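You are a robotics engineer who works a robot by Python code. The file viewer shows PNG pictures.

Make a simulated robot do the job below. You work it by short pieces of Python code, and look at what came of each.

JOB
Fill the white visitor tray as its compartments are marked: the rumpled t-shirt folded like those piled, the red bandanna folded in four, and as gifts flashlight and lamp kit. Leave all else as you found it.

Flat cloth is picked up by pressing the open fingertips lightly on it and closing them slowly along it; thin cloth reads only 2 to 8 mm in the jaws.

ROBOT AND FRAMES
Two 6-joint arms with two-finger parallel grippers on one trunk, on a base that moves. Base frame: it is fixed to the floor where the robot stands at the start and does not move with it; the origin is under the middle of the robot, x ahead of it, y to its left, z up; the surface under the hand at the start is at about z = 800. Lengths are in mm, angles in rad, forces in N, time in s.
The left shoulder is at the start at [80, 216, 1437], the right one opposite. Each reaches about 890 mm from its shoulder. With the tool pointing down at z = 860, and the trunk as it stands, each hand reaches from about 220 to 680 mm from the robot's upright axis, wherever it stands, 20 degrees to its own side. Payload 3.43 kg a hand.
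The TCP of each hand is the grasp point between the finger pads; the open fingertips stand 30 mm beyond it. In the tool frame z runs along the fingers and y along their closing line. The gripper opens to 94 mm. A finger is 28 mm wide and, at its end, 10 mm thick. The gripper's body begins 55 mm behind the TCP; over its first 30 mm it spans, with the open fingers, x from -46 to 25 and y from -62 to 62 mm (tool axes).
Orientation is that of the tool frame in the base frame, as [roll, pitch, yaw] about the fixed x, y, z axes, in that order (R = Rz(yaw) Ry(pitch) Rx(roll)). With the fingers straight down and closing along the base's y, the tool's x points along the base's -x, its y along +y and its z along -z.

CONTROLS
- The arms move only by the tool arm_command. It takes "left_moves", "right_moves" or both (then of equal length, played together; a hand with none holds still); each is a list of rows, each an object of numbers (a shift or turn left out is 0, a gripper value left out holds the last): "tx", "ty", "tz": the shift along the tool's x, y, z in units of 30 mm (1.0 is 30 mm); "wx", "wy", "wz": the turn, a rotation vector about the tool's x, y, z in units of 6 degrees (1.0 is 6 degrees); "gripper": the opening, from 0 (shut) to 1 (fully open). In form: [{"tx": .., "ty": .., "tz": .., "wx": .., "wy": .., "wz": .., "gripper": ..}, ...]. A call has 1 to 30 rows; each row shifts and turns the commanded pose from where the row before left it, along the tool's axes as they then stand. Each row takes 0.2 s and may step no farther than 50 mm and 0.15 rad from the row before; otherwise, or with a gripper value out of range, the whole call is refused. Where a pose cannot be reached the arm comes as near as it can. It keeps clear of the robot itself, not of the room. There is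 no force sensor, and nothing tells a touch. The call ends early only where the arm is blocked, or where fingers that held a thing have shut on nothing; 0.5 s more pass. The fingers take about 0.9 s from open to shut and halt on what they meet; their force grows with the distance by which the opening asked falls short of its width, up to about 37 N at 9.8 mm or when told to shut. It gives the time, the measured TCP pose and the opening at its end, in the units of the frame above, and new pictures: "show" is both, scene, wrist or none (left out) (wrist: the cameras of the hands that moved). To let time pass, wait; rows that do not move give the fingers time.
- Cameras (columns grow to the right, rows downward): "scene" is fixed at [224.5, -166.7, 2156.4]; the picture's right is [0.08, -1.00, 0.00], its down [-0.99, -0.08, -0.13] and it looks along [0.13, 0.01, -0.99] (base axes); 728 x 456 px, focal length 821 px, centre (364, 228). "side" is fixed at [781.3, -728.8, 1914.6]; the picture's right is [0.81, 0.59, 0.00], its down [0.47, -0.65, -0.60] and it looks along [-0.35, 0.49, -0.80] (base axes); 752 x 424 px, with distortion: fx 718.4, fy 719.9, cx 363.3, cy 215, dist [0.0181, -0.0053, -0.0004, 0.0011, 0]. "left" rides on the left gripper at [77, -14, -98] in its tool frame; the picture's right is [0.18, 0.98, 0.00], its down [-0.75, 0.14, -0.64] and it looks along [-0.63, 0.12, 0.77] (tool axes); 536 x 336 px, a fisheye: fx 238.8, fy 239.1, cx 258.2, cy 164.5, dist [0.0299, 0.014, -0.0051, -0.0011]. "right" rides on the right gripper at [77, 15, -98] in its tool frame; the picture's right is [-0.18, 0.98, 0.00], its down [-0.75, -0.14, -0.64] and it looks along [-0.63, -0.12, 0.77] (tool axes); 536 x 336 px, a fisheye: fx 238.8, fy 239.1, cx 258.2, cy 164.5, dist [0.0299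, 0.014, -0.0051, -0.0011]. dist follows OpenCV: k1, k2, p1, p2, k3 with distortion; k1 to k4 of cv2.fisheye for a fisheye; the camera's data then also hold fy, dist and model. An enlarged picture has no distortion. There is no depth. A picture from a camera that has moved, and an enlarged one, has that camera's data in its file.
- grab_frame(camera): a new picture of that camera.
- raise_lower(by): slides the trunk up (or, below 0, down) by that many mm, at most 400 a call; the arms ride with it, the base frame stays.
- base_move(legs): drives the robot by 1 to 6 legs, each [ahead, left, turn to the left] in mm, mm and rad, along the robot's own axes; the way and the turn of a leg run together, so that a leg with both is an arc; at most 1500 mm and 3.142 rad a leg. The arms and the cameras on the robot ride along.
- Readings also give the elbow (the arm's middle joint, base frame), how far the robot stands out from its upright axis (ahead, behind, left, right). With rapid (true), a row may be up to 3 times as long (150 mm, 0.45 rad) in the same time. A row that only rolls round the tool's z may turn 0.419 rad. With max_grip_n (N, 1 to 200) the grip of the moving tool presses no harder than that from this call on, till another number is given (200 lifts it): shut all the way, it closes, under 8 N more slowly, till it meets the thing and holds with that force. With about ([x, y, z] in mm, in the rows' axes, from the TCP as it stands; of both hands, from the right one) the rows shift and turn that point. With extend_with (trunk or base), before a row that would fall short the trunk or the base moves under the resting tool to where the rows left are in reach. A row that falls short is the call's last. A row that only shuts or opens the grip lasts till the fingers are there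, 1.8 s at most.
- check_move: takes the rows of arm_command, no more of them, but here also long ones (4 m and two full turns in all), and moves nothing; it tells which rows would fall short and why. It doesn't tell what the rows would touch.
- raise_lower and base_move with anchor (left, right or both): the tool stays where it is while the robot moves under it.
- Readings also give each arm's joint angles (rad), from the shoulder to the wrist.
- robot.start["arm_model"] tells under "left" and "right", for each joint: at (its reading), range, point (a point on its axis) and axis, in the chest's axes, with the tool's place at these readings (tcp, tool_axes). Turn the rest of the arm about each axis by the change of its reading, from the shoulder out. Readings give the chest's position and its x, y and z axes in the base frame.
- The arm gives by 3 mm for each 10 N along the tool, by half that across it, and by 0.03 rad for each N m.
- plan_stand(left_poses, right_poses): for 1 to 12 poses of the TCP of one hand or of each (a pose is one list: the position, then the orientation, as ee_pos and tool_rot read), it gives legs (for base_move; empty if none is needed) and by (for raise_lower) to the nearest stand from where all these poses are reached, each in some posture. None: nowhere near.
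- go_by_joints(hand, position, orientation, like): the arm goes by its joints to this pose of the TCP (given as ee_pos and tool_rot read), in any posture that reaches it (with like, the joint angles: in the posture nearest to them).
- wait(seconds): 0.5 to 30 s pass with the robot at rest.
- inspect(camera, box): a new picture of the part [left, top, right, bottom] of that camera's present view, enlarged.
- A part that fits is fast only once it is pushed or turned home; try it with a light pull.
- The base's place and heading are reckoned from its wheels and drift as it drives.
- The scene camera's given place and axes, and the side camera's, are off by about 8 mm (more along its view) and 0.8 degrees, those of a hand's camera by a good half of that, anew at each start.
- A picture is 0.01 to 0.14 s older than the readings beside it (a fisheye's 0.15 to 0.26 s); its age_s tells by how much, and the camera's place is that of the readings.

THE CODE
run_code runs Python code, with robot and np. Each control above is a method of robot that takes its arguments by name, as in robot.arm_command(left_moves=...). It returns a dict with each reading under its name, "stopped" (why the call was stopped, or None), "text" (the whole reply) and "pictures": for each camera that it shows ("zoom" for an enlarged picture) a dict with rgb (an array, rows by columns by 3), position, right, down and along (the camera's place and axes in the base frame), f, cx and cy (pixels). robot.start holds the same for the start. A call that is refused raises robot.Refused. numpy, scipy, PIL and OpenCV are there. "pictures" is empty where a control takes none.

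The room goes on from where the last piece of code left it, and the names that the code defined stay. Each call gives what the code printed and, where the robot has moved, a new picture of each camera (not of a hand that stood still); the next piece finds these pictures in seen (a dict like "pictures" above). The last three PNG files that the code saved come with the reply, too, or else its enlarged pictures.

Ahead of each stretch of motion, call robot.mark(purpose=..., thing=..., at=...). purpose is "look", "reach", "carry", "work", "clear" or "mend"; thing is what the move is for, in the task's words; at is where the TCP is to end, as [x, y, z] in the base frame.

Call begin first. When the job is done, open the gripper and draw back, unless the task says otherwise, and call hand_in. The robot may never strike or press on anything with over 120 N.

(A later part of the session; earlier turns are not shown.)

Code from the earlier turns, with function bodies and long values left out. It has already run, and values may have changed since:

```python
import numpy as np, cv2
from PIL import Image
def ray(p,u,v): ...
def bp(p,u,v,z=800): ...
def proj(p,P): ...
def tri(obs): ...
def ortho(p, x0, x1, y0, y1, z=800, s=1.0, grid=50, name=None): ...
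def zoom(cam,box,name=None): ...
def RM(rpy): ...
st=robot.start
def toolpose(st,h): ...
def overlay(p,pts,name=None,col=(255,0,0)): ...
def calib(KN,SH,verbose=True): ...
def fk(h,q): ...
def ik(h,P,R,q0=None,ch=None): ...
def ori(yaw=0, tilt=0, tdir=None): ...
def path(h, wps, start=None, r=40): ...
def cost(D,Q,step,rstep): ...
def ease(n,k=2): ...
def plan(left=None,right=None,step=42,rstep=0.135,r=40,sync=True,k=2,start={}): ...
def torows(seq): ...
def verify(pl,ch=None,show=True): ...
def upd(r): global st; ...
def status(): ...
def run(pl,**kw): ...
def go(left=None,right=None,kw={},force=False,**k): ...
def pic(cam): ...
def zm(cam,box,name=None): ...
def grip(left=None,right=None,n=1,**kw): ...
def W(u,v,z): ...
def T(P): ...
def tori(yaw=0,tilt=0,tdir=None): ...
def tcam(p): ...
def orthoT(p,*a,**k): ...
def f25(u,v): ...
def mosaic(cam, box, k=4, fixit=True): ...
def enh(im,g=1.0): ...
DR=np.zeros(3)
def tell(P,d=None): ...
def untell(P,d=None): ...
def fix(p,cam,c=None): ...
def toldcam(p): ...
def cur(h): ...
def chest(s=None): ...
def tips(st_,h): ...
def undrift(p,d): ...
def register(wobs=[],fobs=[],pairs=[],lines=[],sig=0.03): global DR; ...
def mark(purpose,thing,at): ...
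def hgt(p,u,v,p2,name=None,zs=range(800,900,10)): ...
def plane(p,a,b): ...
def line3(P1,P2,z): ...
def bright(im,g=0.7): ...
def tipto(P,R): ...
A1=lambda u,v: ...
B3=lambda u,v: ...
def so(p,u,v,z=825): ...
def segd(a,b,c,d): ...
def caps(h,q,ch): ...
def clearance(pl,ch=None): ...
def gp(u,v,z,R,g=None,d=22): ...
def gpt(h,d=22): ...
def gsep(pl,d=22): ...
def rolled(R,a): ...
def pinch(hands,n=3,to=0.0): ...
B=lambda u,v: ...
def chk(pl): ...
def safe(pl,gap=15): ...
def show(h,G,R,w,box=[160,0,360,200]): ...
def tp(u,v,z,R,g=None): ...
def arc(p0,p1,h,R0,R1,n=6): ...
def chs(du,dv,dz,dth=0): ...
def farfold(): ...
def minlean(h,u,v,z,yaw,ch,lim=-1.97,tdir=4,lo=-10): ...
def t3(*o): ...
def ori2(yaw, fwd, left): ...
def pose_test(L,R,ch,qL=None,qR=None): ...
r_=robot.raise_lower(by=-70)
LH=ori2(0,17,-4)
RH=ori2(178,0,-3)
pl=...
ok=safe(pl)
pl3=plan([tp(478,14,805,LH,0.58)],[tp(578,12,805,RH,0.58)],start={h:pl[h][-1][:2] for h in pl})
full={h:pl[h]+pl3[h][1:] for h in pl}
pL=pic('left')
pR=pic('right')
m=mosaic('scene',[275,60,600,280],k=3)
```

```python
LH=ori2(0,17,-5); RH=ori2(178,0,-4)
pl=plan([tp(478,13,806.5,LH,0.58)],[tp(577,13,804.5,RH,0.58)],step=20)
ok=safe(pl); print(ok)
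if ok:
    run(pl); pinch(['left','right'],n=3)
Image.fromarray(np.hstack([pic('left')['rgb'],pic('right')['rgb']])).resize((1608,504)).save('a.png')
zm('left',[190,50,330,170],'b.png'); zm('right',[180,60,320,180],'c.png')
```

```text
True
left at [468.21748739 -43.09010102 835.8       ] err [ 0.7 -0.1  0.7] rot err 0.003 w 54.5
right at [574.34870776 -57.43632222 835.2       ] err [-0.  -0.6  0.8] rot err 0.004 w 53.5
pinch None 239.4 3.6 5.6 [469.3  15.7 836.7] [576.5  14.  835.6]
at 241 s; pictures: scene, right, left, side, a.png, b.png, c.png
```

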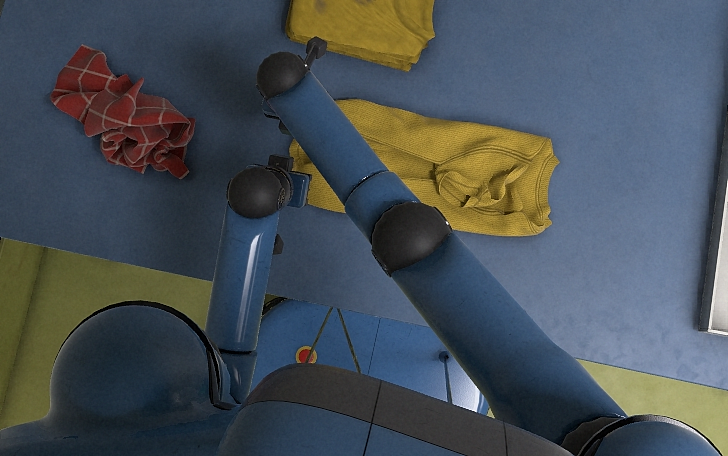

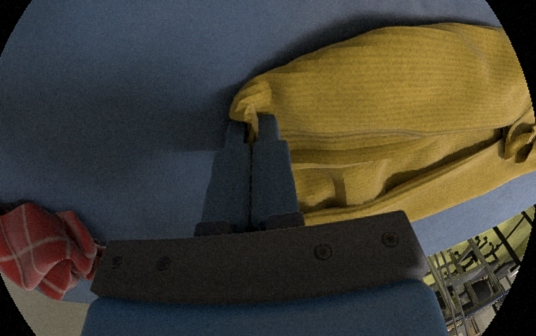

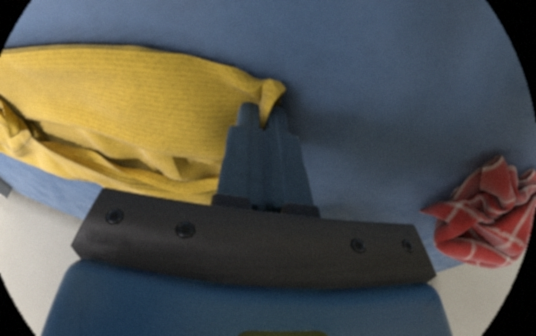

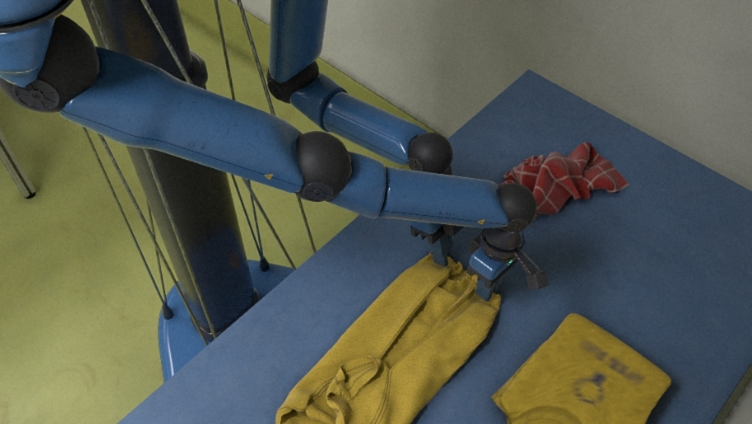

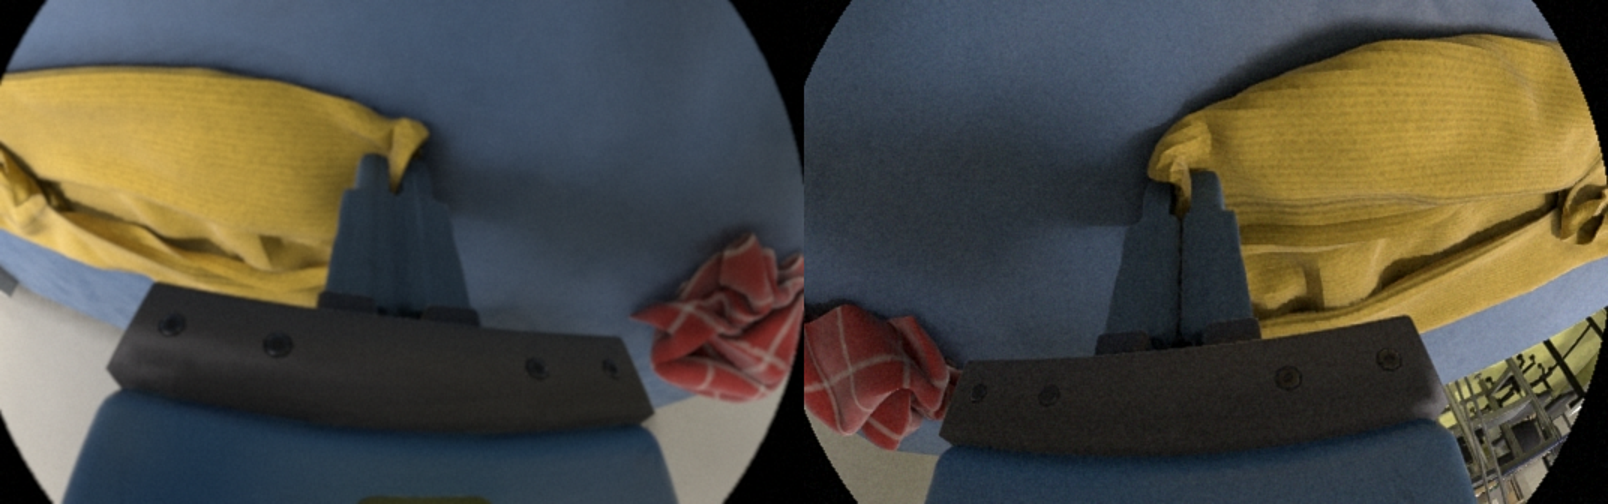

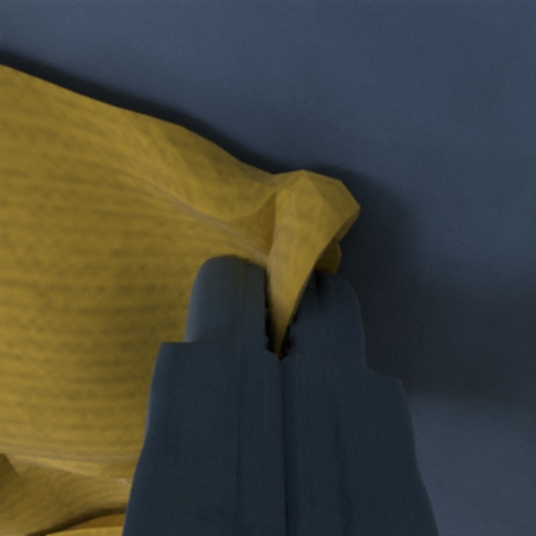

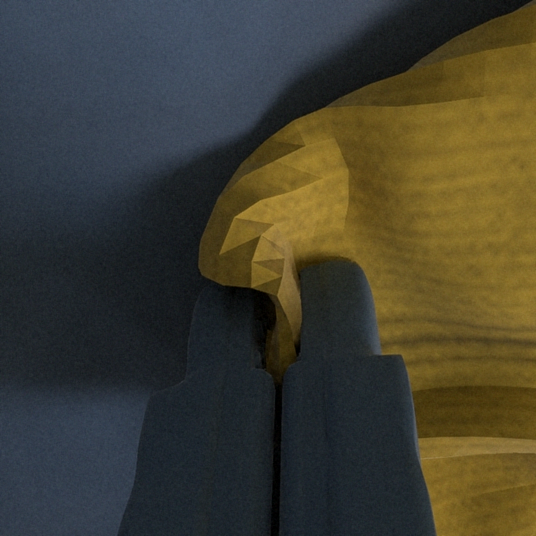

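```python
mark('work','t-shirt hem',W(600,-380,865))
L1=ori2(0,27,4); R1=ori2(176,3,8)
pl=plan([tp(478,0,850,ori2(0,21,-2),0),tp(480,-45,905,L1,0)],[tp(580,0,850,ori2(178,1,0),0),tp(584,-45,905,R1,0)],step=28,r=30)
ok=safe(pl); print(ok)
if ok: run(pl)
Image.fromarray(np.hstack([pic('left')['rgb'],pic('right')['rgb']])).resize((1608,504)).save('a.png')
zm('scene',[270,80,400,240],'b.png'); zm('side',[370,200,530,360],'c.png')
```

```text
True
left at [ 457.23181356 -105.61757474  929.9       ] err [ 0.3 -1.1 -1.8] rot err 0.006 w 3.3
right at [ 572.19955629 -121.80115073  933.1       ] err [ 0.4 -0.5 -1.6] rot err 0.004 w 5.6
at 243 s; pictures: scene, right, left, side, a.png, b.png, c.png
```

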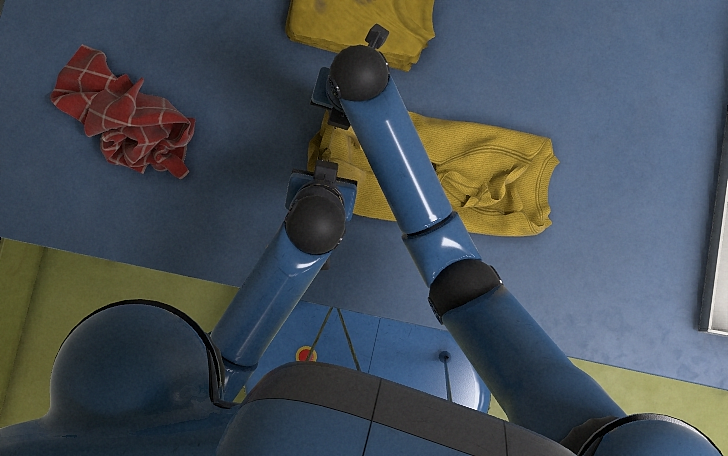

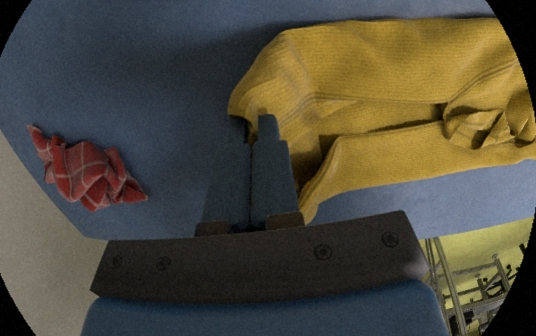

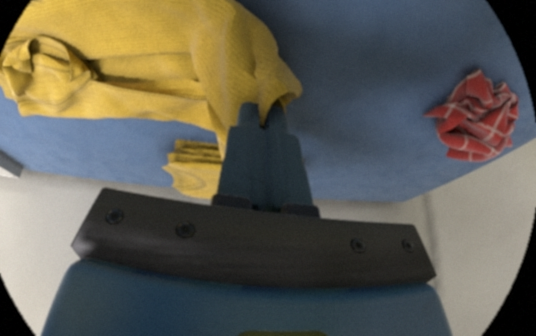

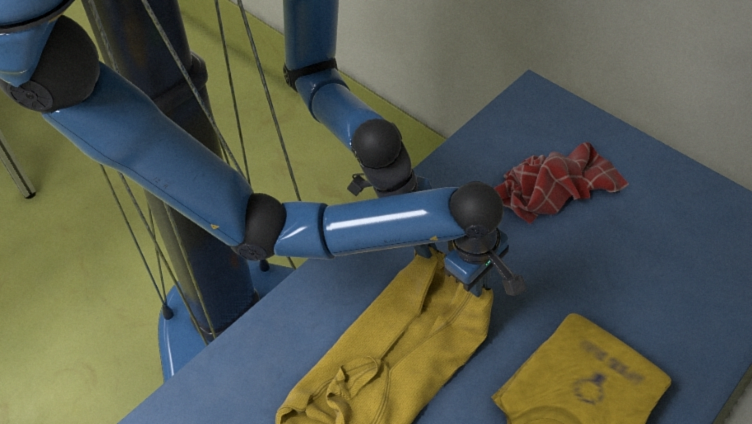

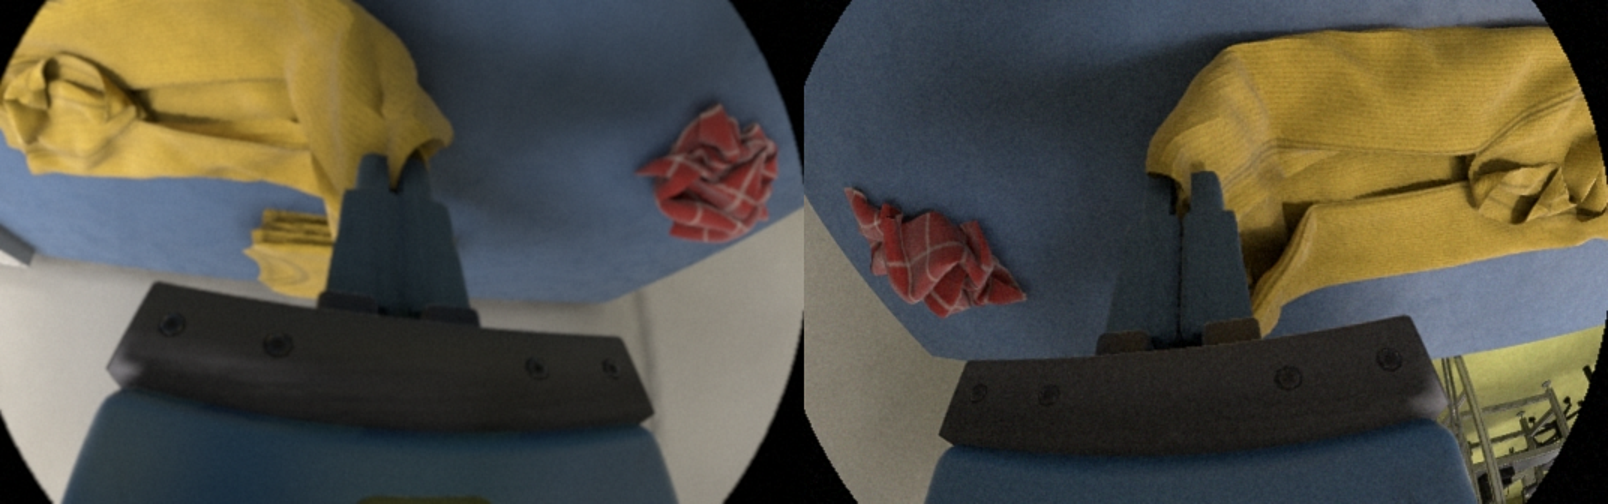

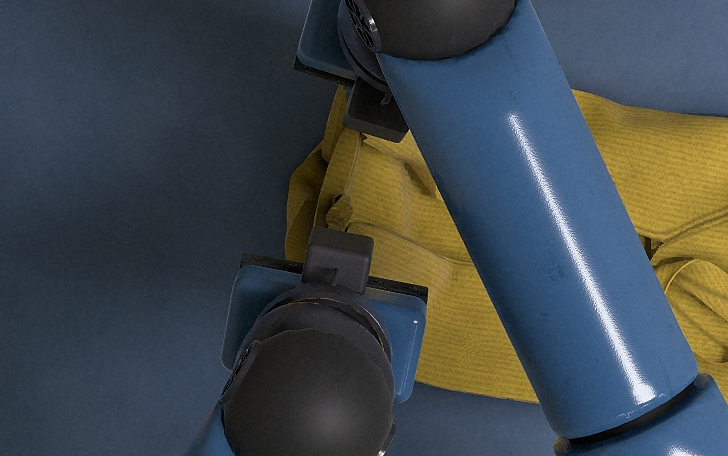

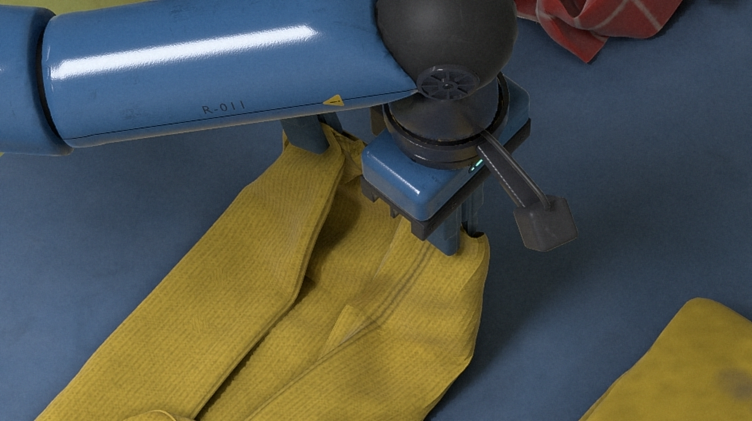

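```python
def bmove(du,dv,dth=0.0,**k):
    c,A=chest(); d=A.T@(W(du,dv,0)-W(0,0,0))
    r_=robot.base_move(legs=[[float(d[0]),float(d[1]),float(dth)]],**k); upd(r_); print('stopped',r_['stopped'],'chest',T(chest()[0]).round(1),'t',r_['time']); return r_
bmove(0,-318)
def tipT(h):
    p,R=cur(h); return T(p+30*R[:,2]).round(1)
print(tipT('left'),tipT('right'),st['left_gripper_width'],st['right_gripper_width'])
pL=pic('left'); pR=pic('right')
Image.fromarray(np.hstack([pL['rgb'],pR['rgb']])).resize((1608,504)).save('a.png')
m=mosaic('scene',[380,60,640,280],k=3); Image.fromarray(enh(orthoT(m,400,700,-500,-130,z=812,s=2.5,grid=50))).save('c.png')
Image.fromarray(np.hstack([orthoT(pL,420,680,-480,-300,z=810,s=3.2,grid=20),orthoT(pR,420,680,-480,-300,z=810,s=3.2,grid=20)])).save('b.png')
```

```text
stopped None chest [  88.5 -504.  1367.5] t 245.3
[ 479.6 -364.9  903.2] [ 583.9 -364.4  903.4] 3.3 5.6
at 246 s; pictures: scene, right, left, side, a.png, c.png, b.png
```

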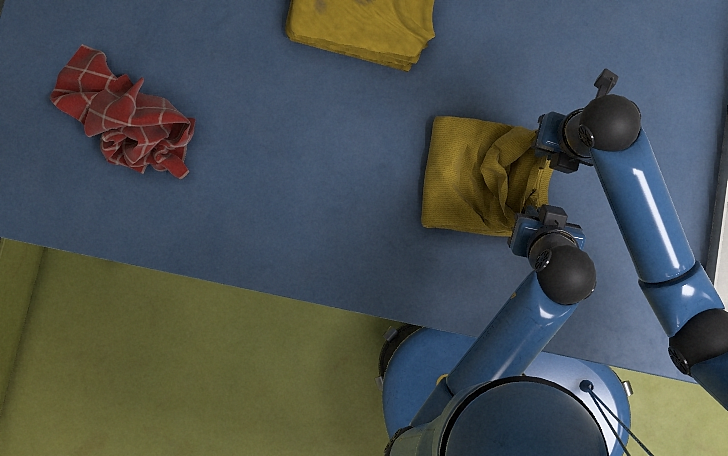

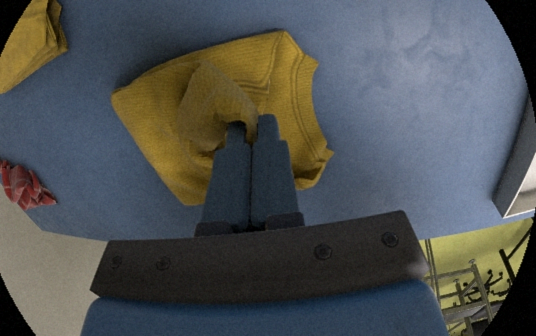

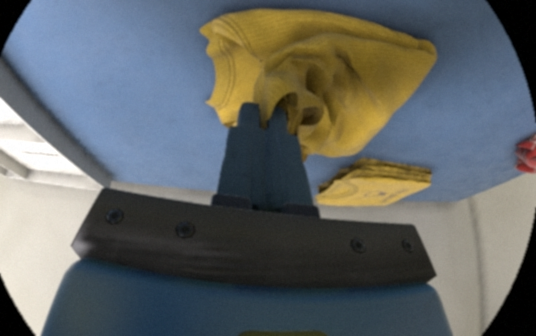

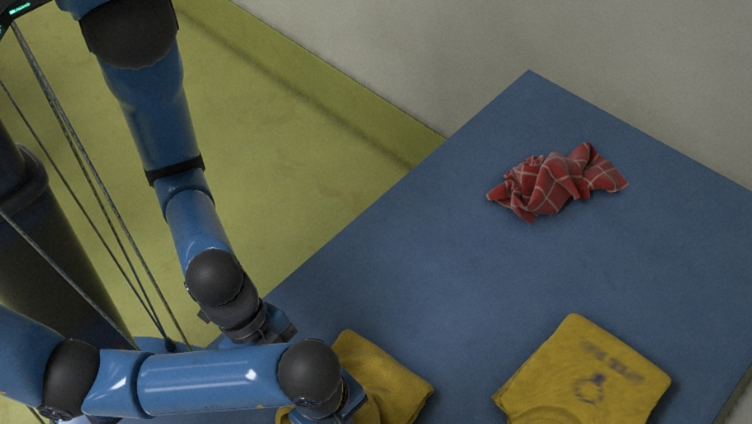

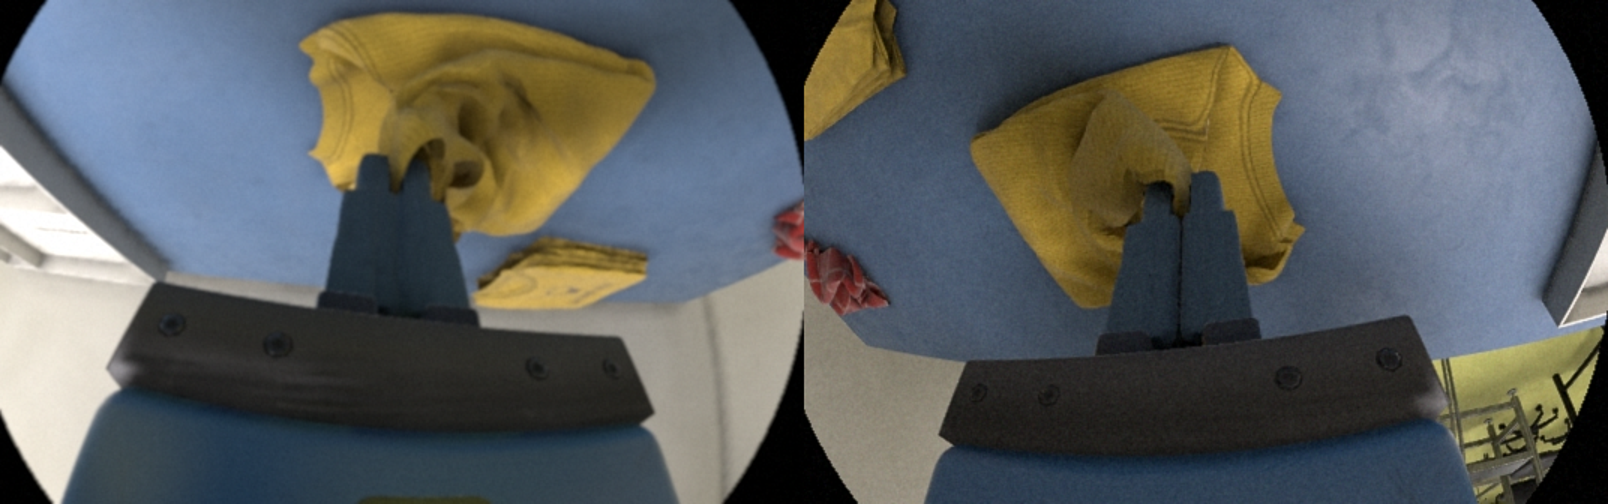

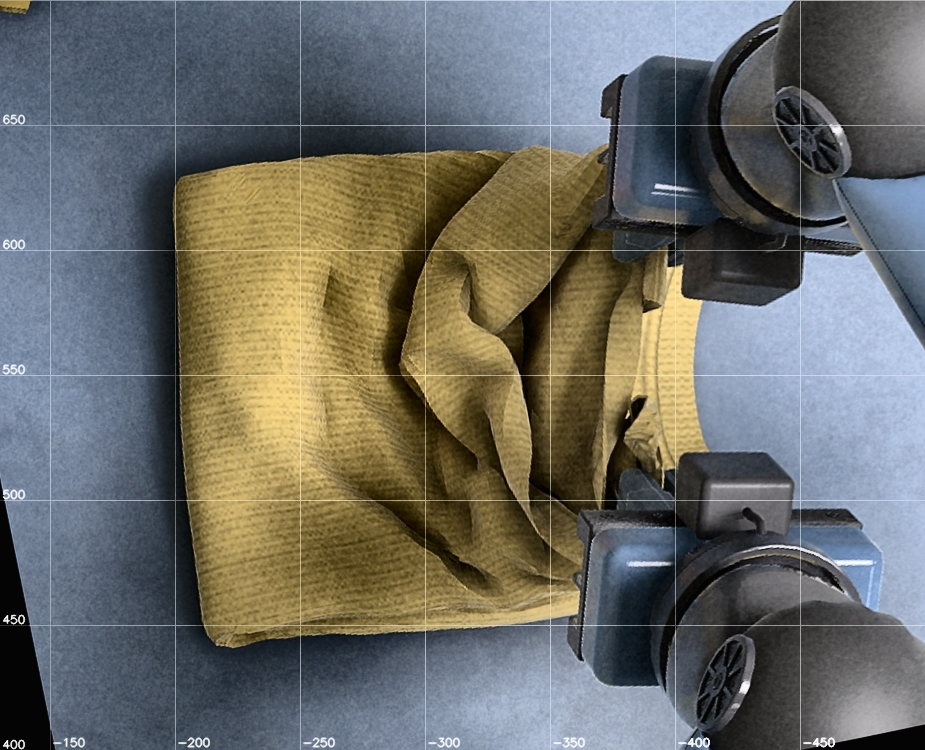

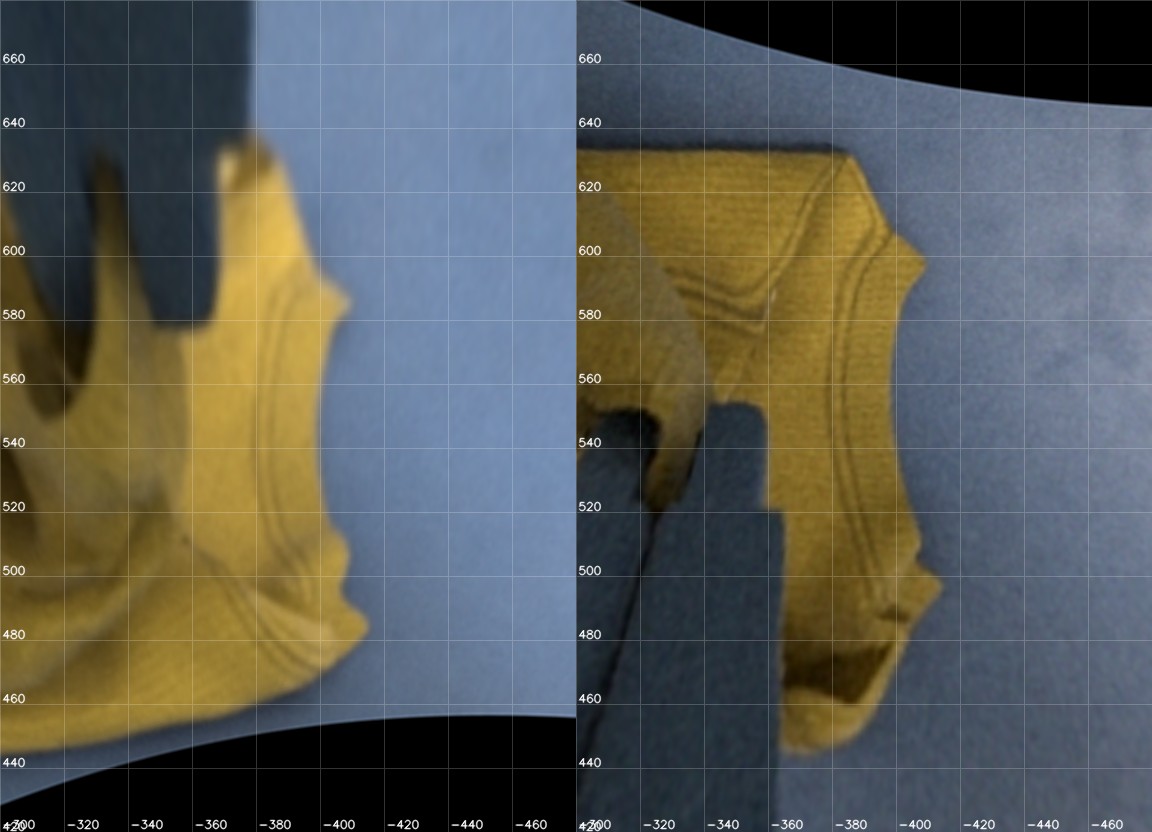

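```python
pr=zm('right',[95,15,355,215],'a.png')
pl_=zm('left',[185,0,445,170],'b.png')
ps=zm('scene',[410,105,570,245],'c.png')
```

```text
at 246 s; pictures: a.png, b.png, c.png
```

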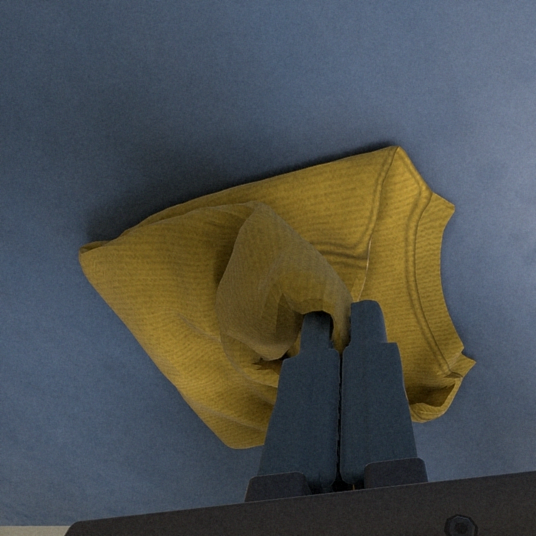

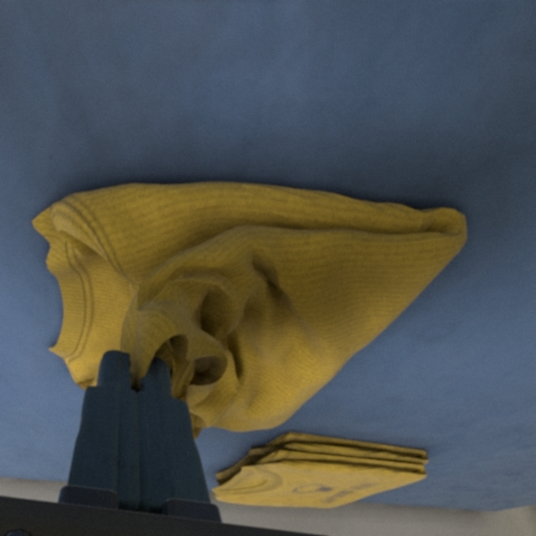

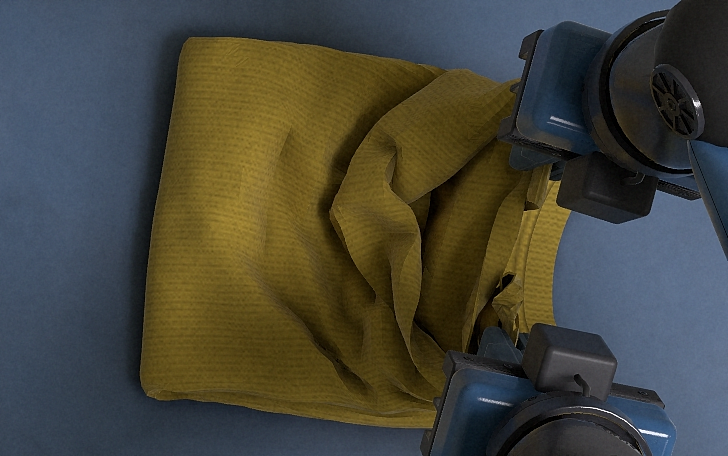

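```python
sc=pic('scene')
print(t3((pr,454,208),(pl_,49,349)), t3((pr,476,362),(pl_,33,222)))
for px,z in(((551,139),808),((560,161),812),((551.5,225),808)): print(T(bp(sc,*px,z)).round(1))
DR0=DR.copy()
register(pairs=[((pr,398,147),(sc,551,139)),((pr,454,208),(sc,560,161)),((pr,476,362),(sc,551.5,225)),((pl_,33,222),(sc,551.5,225)),((pl_,49,349),(sc,560,161)),((pr,82,256),(ps,187,42)),((pl_,464,228),(ps,148,394))],
         wobs=[(bp(sc,551,139,808),pr,398,147),(bp(sc,560,161,811),pr,454,208),(bp(sc,560,161,811),pl_,49,349)],sig=0.004)
print(tipT('left'),tipT('right'),T(chest()[0]))
```

```text
(array([ 595.2, -409.5,  803.3]), array([0.2, 0.2])) (array([ 490.1, -415.4,  801.8]), array([0.4, 0.4]))
[ 631.4 -398.5  808. ]
[ 596.3 -419.   812. ]
[ 487.9 -424.5  808. ]
drift [-23.3598   7.8285   0.0403] [ 2.3 -0.8 -1.1  2.1  0.2  7.1 -1.6  0.5  0.3  0.1  0.7  1.  -1.1  0.6]
[ 480.5 -375.5  903.2] [ 584.9 -375.3  903.4] [  89.14569821 -513.73687372 1367.5       ]
at 246 s; pictures: none, as the robot has not moved
```

```python
L2=ori2(0,27,12); R2=ori2(172,0,14)
pl=plan([tp(489,-383,836,L2,0)],[tp(596,-383,834,R2,0)],step=22)
ok=safe(pl,gap=12); print(ok)
if ok: run(pl)
pr=zm('right',[95,15,355,215],'a.png')
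pl_=zm('left',[185,0,445,170],'b.png')
ps=zm('scene',[410,105,570,245],'c.png')
```

```text
True
left at [ 423.33687449 -443.73328513  861.9       ] err [-0.2  1.  -0.4] rot err 0.004 w 3.3
right at [ 542.86840335 -460.2594344   862.6       ] err [ 0.1  1.1 -0.5] rot err 0.006 w 5.6
at 248 s; pictures: scene, right, left, side, a.png, b.png, c.png
```

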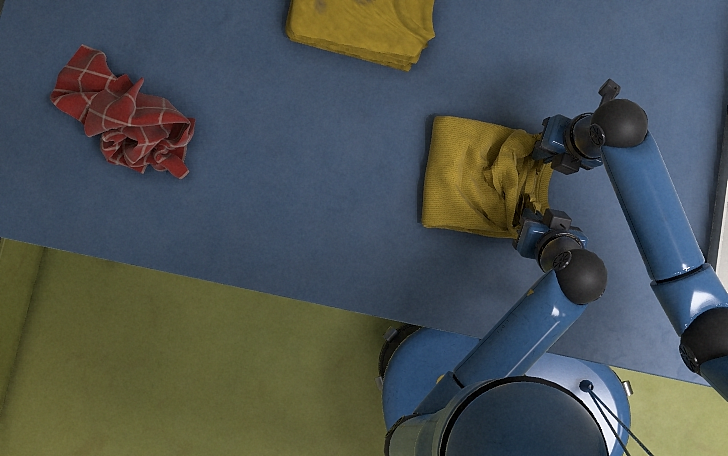

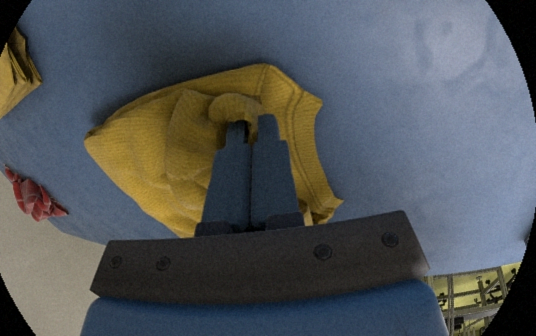

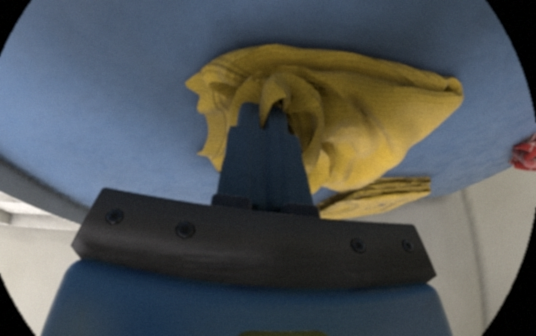

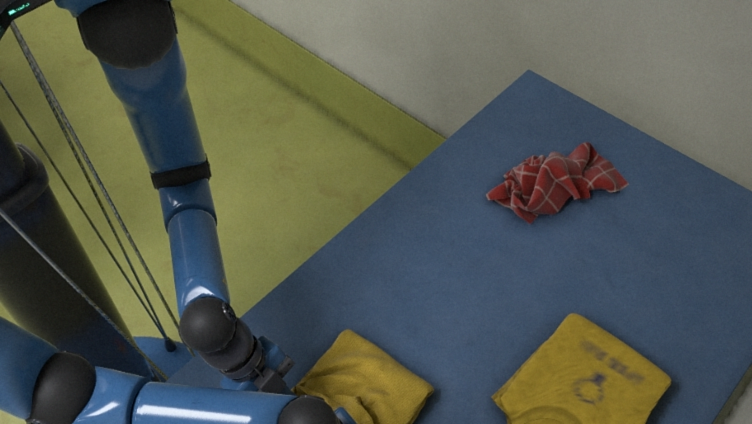

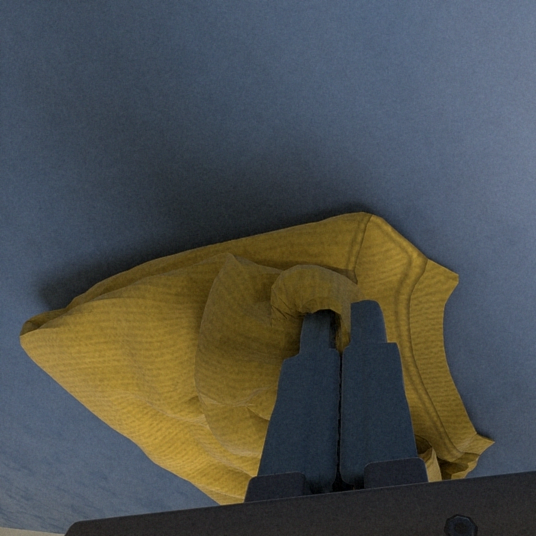

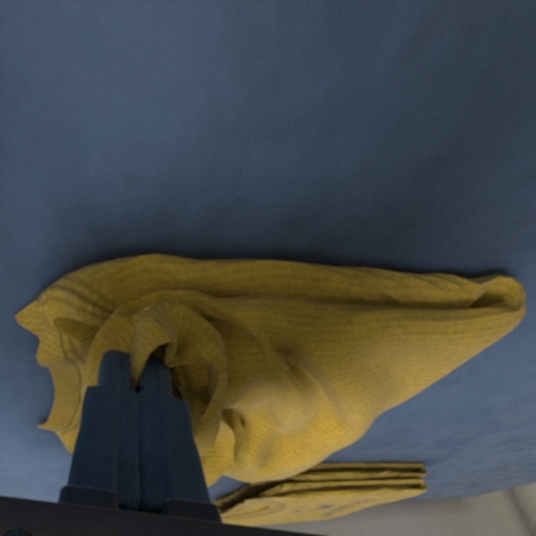

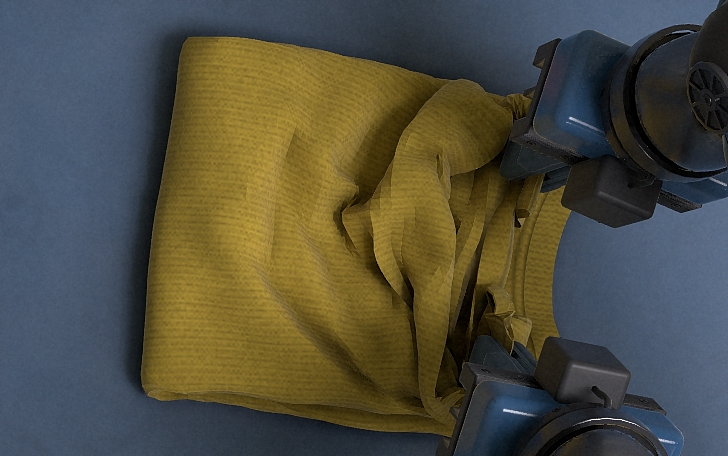

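```python
ps=zm('scene',[470,115,560,235],'a.png')
pd=zm('side',[290,340,420,424],'b.png')
m=mosaic('scene',[400,100,580,250],k=2); Image.fromarray(enh(orthoT(m,420,660,-440,-180,z=825,s=4,grid=20))).save('c.png')
```

```text
at 248 s; pictures: a.png, b.png, c.png
```

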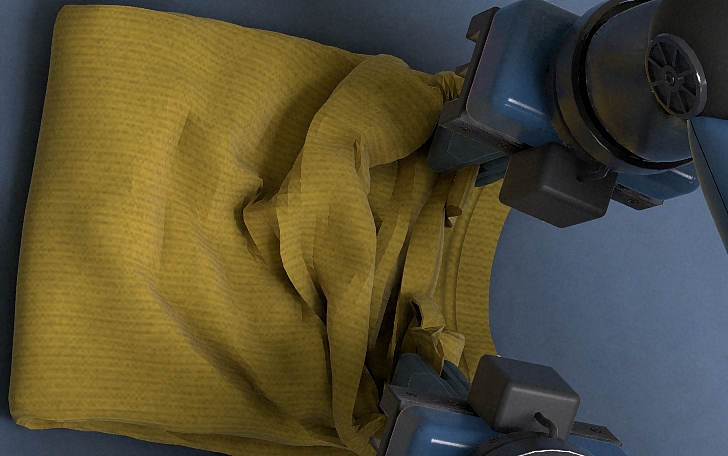

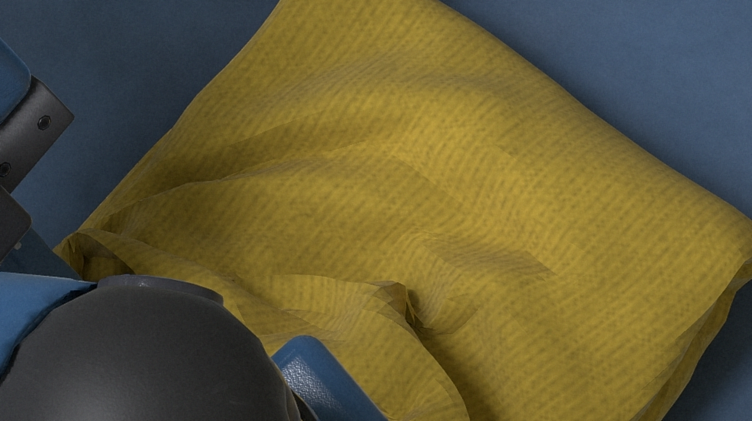

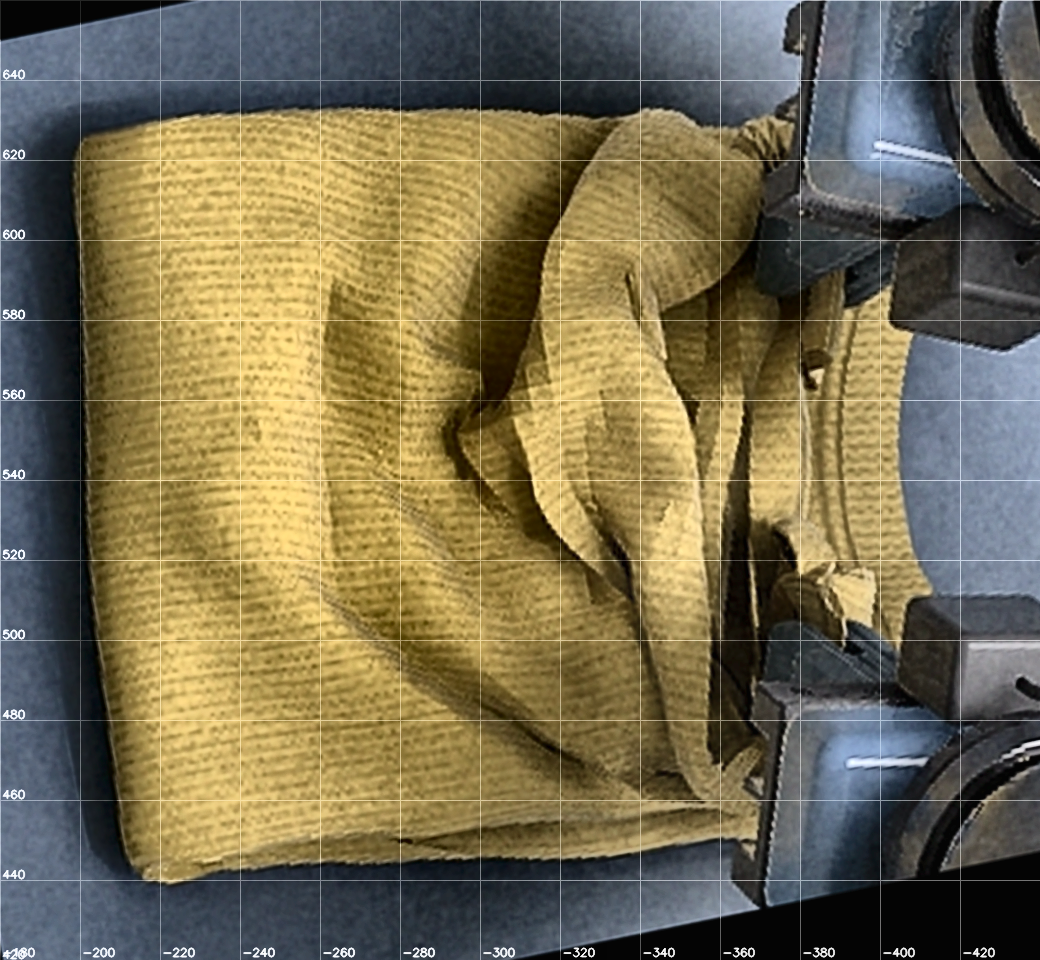

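```python
mark('clear','t-shirt hem',W(600,-370,905))
grip(left=0.22,right=0.22)
L3=ori2(0,27,4); R3=ori2(172,0,4)
pl=plan([tp(489,-405,832,ori2(0,27,8),0.25),tp(488,-410,868,L3,0.4),tp(486,-350,876,L3,0.62)],[tp(597,-405,828,ori2(172,0,9),0.25),tp(599,-410,868,R3,0.4),tp(601,-350,876,R3,0.62)],step=26,r=12)
ok=safe(pl,gap=12); print(ok)
if ok: run(pl)
pr=zm('right',[150,0,400,200],'a.png')
pl_=zm('left',[150,0,400,190],'b.png')
ps=zm('scene',[440,105,580,245],'c.png')
```

```text
grip None 20.5 20.5 [417.6, -418.4, 861.8] [537.7, -430.2, 862.5]
True
left at [ 425.09819339 -407.47479984  903.2       ] err [0.2 0.5 0.5] rot err 0.003 w 58.4
right at [ 552.73120664 -424.127245    906.2       ] err [0.2 0.  0.3] rot err 0.008 w 59.1
at 251 s; pictures: scene, right, left, side, a.png, b.png, c.png
```

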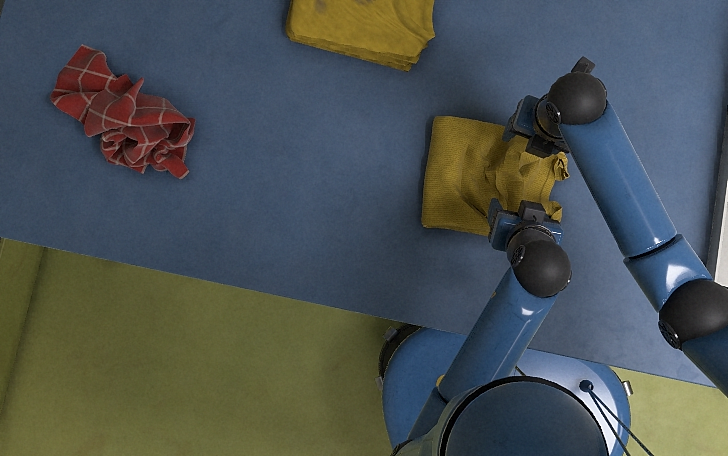

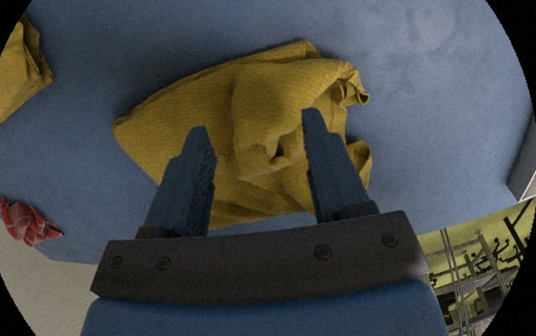

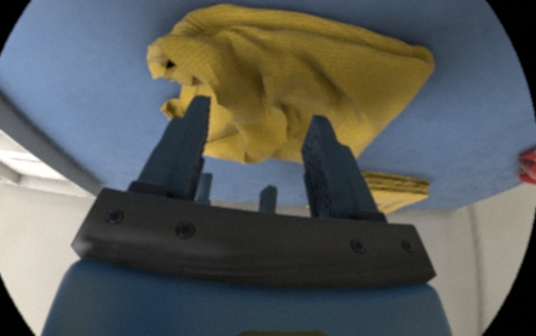

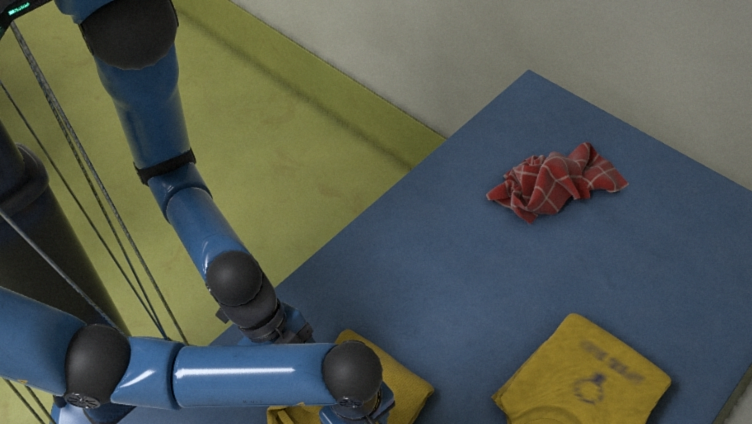

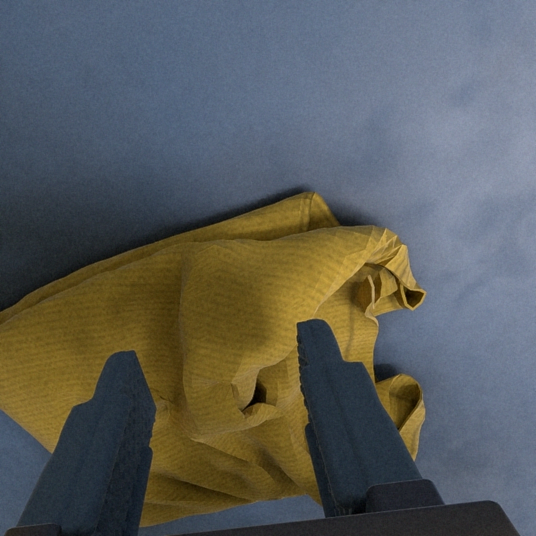

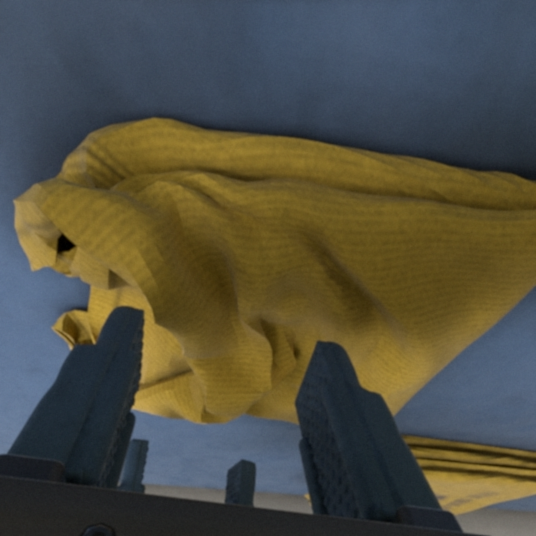

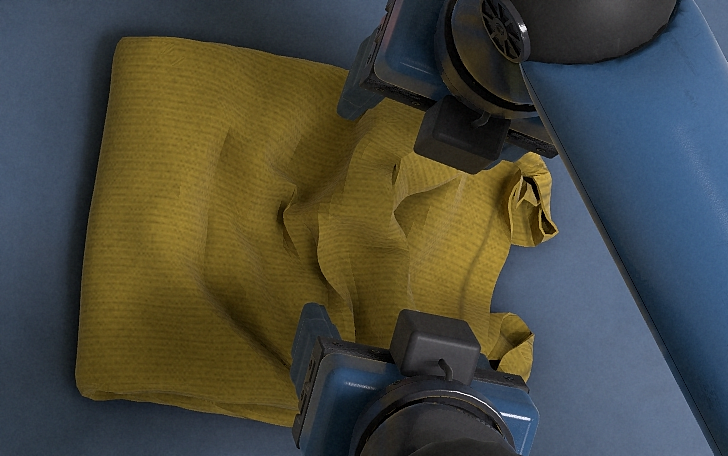

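```python
pr=zm('right',[215,70,345,200],'a.png')
pl_=zm('left',[180,55,310,185],'b.png')
ps=zm('scene',[480,135,580,215],'c.png')
for n_,p_ in(('a',pr),('b',pl_),('c',ps)): Image.fromarray(enh(p_['rgb'])).save(n_+'.png')
```

```text
at 251 s; pictures: a.png, b.png, c.png
```

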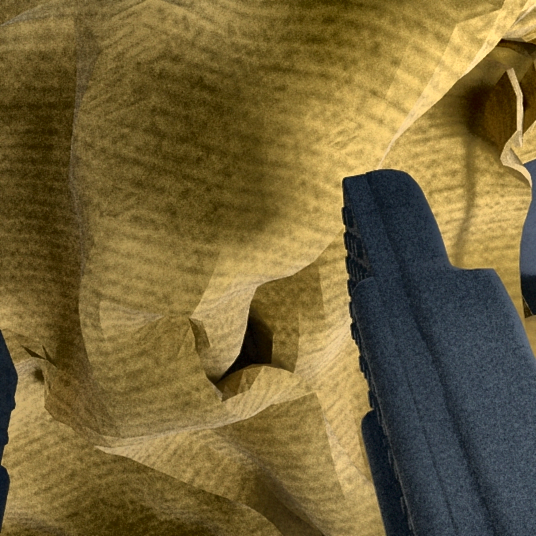

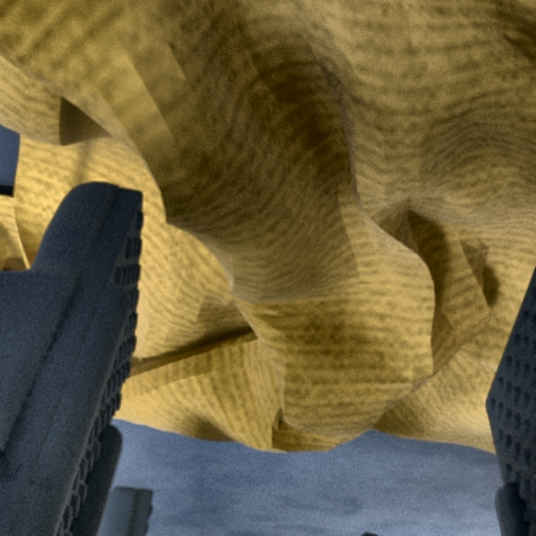

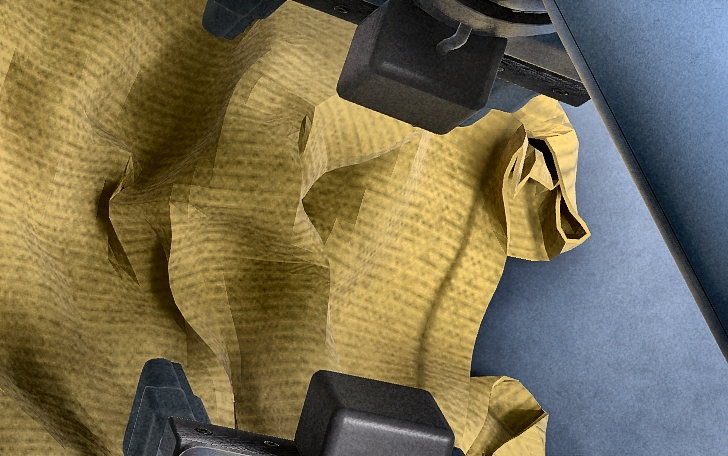

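```python
print('hole',t3((pr,218,381),(ps,303,200)))
print('lip',t3((pr,192,318),(ps,308,115)),t3((pr,205,350),(ps,303,150)))
print('e1',t3((pl_,235,300),(ps,328,265),(pr,313,392)))
print('e2',t3((pl_,165,220),(ps,328,350)))
print('back',t3((pl_,432,372),(ps,171,203),(pr,97,447)))
print('back2',t3((pl_,489,315),(ps,111,198),(pr,48,412)))
print('hem',t3((pr,528,180),(ps,507,255)))
print('hem2',t3((pl_,17,135),(ps,471,377)))
m=mosaic('scene',[400,100,600,260],k=2); Image.fromarray(enh(orthoT(m,420,660,-460,-180,z=820,s=3.6,grid=20))).save('c.png')
```

```text
hole (array([ 558.3, -347.5,  851.7]), array([1.4, 1.4]))
lip (array([ 580.4, -346.3,  856.8]), array([1.4, 1.4])) (array([ 570.8, -346.4,  855.3]), array([0.8, 0.8]))
e1 (array([ 542.5, -362. ,  841.8]), array([0.2, 1.4, 1.3]))
e2 (array([ 520.6, -372.3,  836.7]), array([6.4, 6.4]))
back (array([ 548.5, -313.2,  851.7]), array([0.5, 1.3, 1. ]))
back2 (array([ 549. , -298.1,  834.7]), array([1.4, 2.3, 1.7]))
hem (array([ 563.5, -417.3,  811.4]), array([0.8, 0.8]))
hem2 (array([ 524.2, -411.2,  818.7]), array([0.2, 0.2]))
at 251 s; pictures: c.png
```

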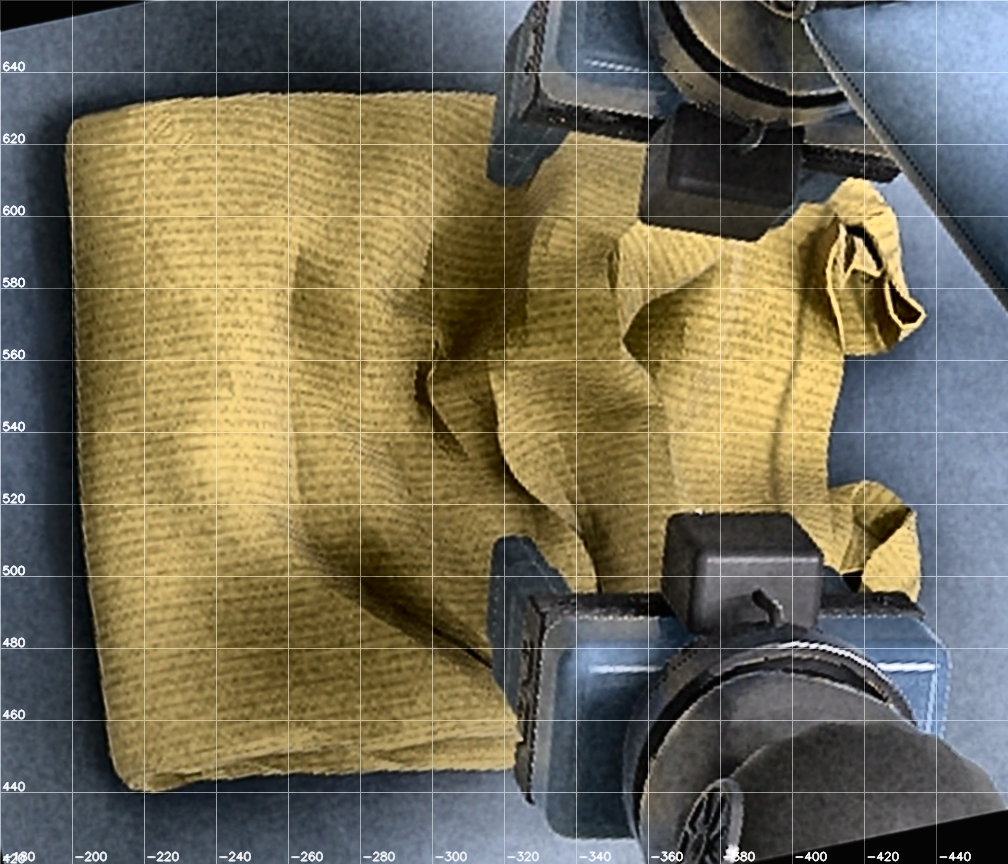

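```python
pr=zm('right',[260,20,400,160],'a.png')
pl_=zm('left',[130,0,270,130],'b.png')
A_=enh(orthoT(pr,540,660,-460,-340,z=812,s=4.5,grid=10)); B_=enh(orthoT(pl_,430,550,-460,-340,z=815,s=4.5,grid=10))
Image.fromarray(np.hstack([A_,B_])).save('c.png')
for n_,p_ in(('a',pr),('b',pl_)): Image.fromarray(enh(p_['rgb'])).save(n_+'.png')
```

```text
at 251 s; pictures: c.png, a.png, b.png
```

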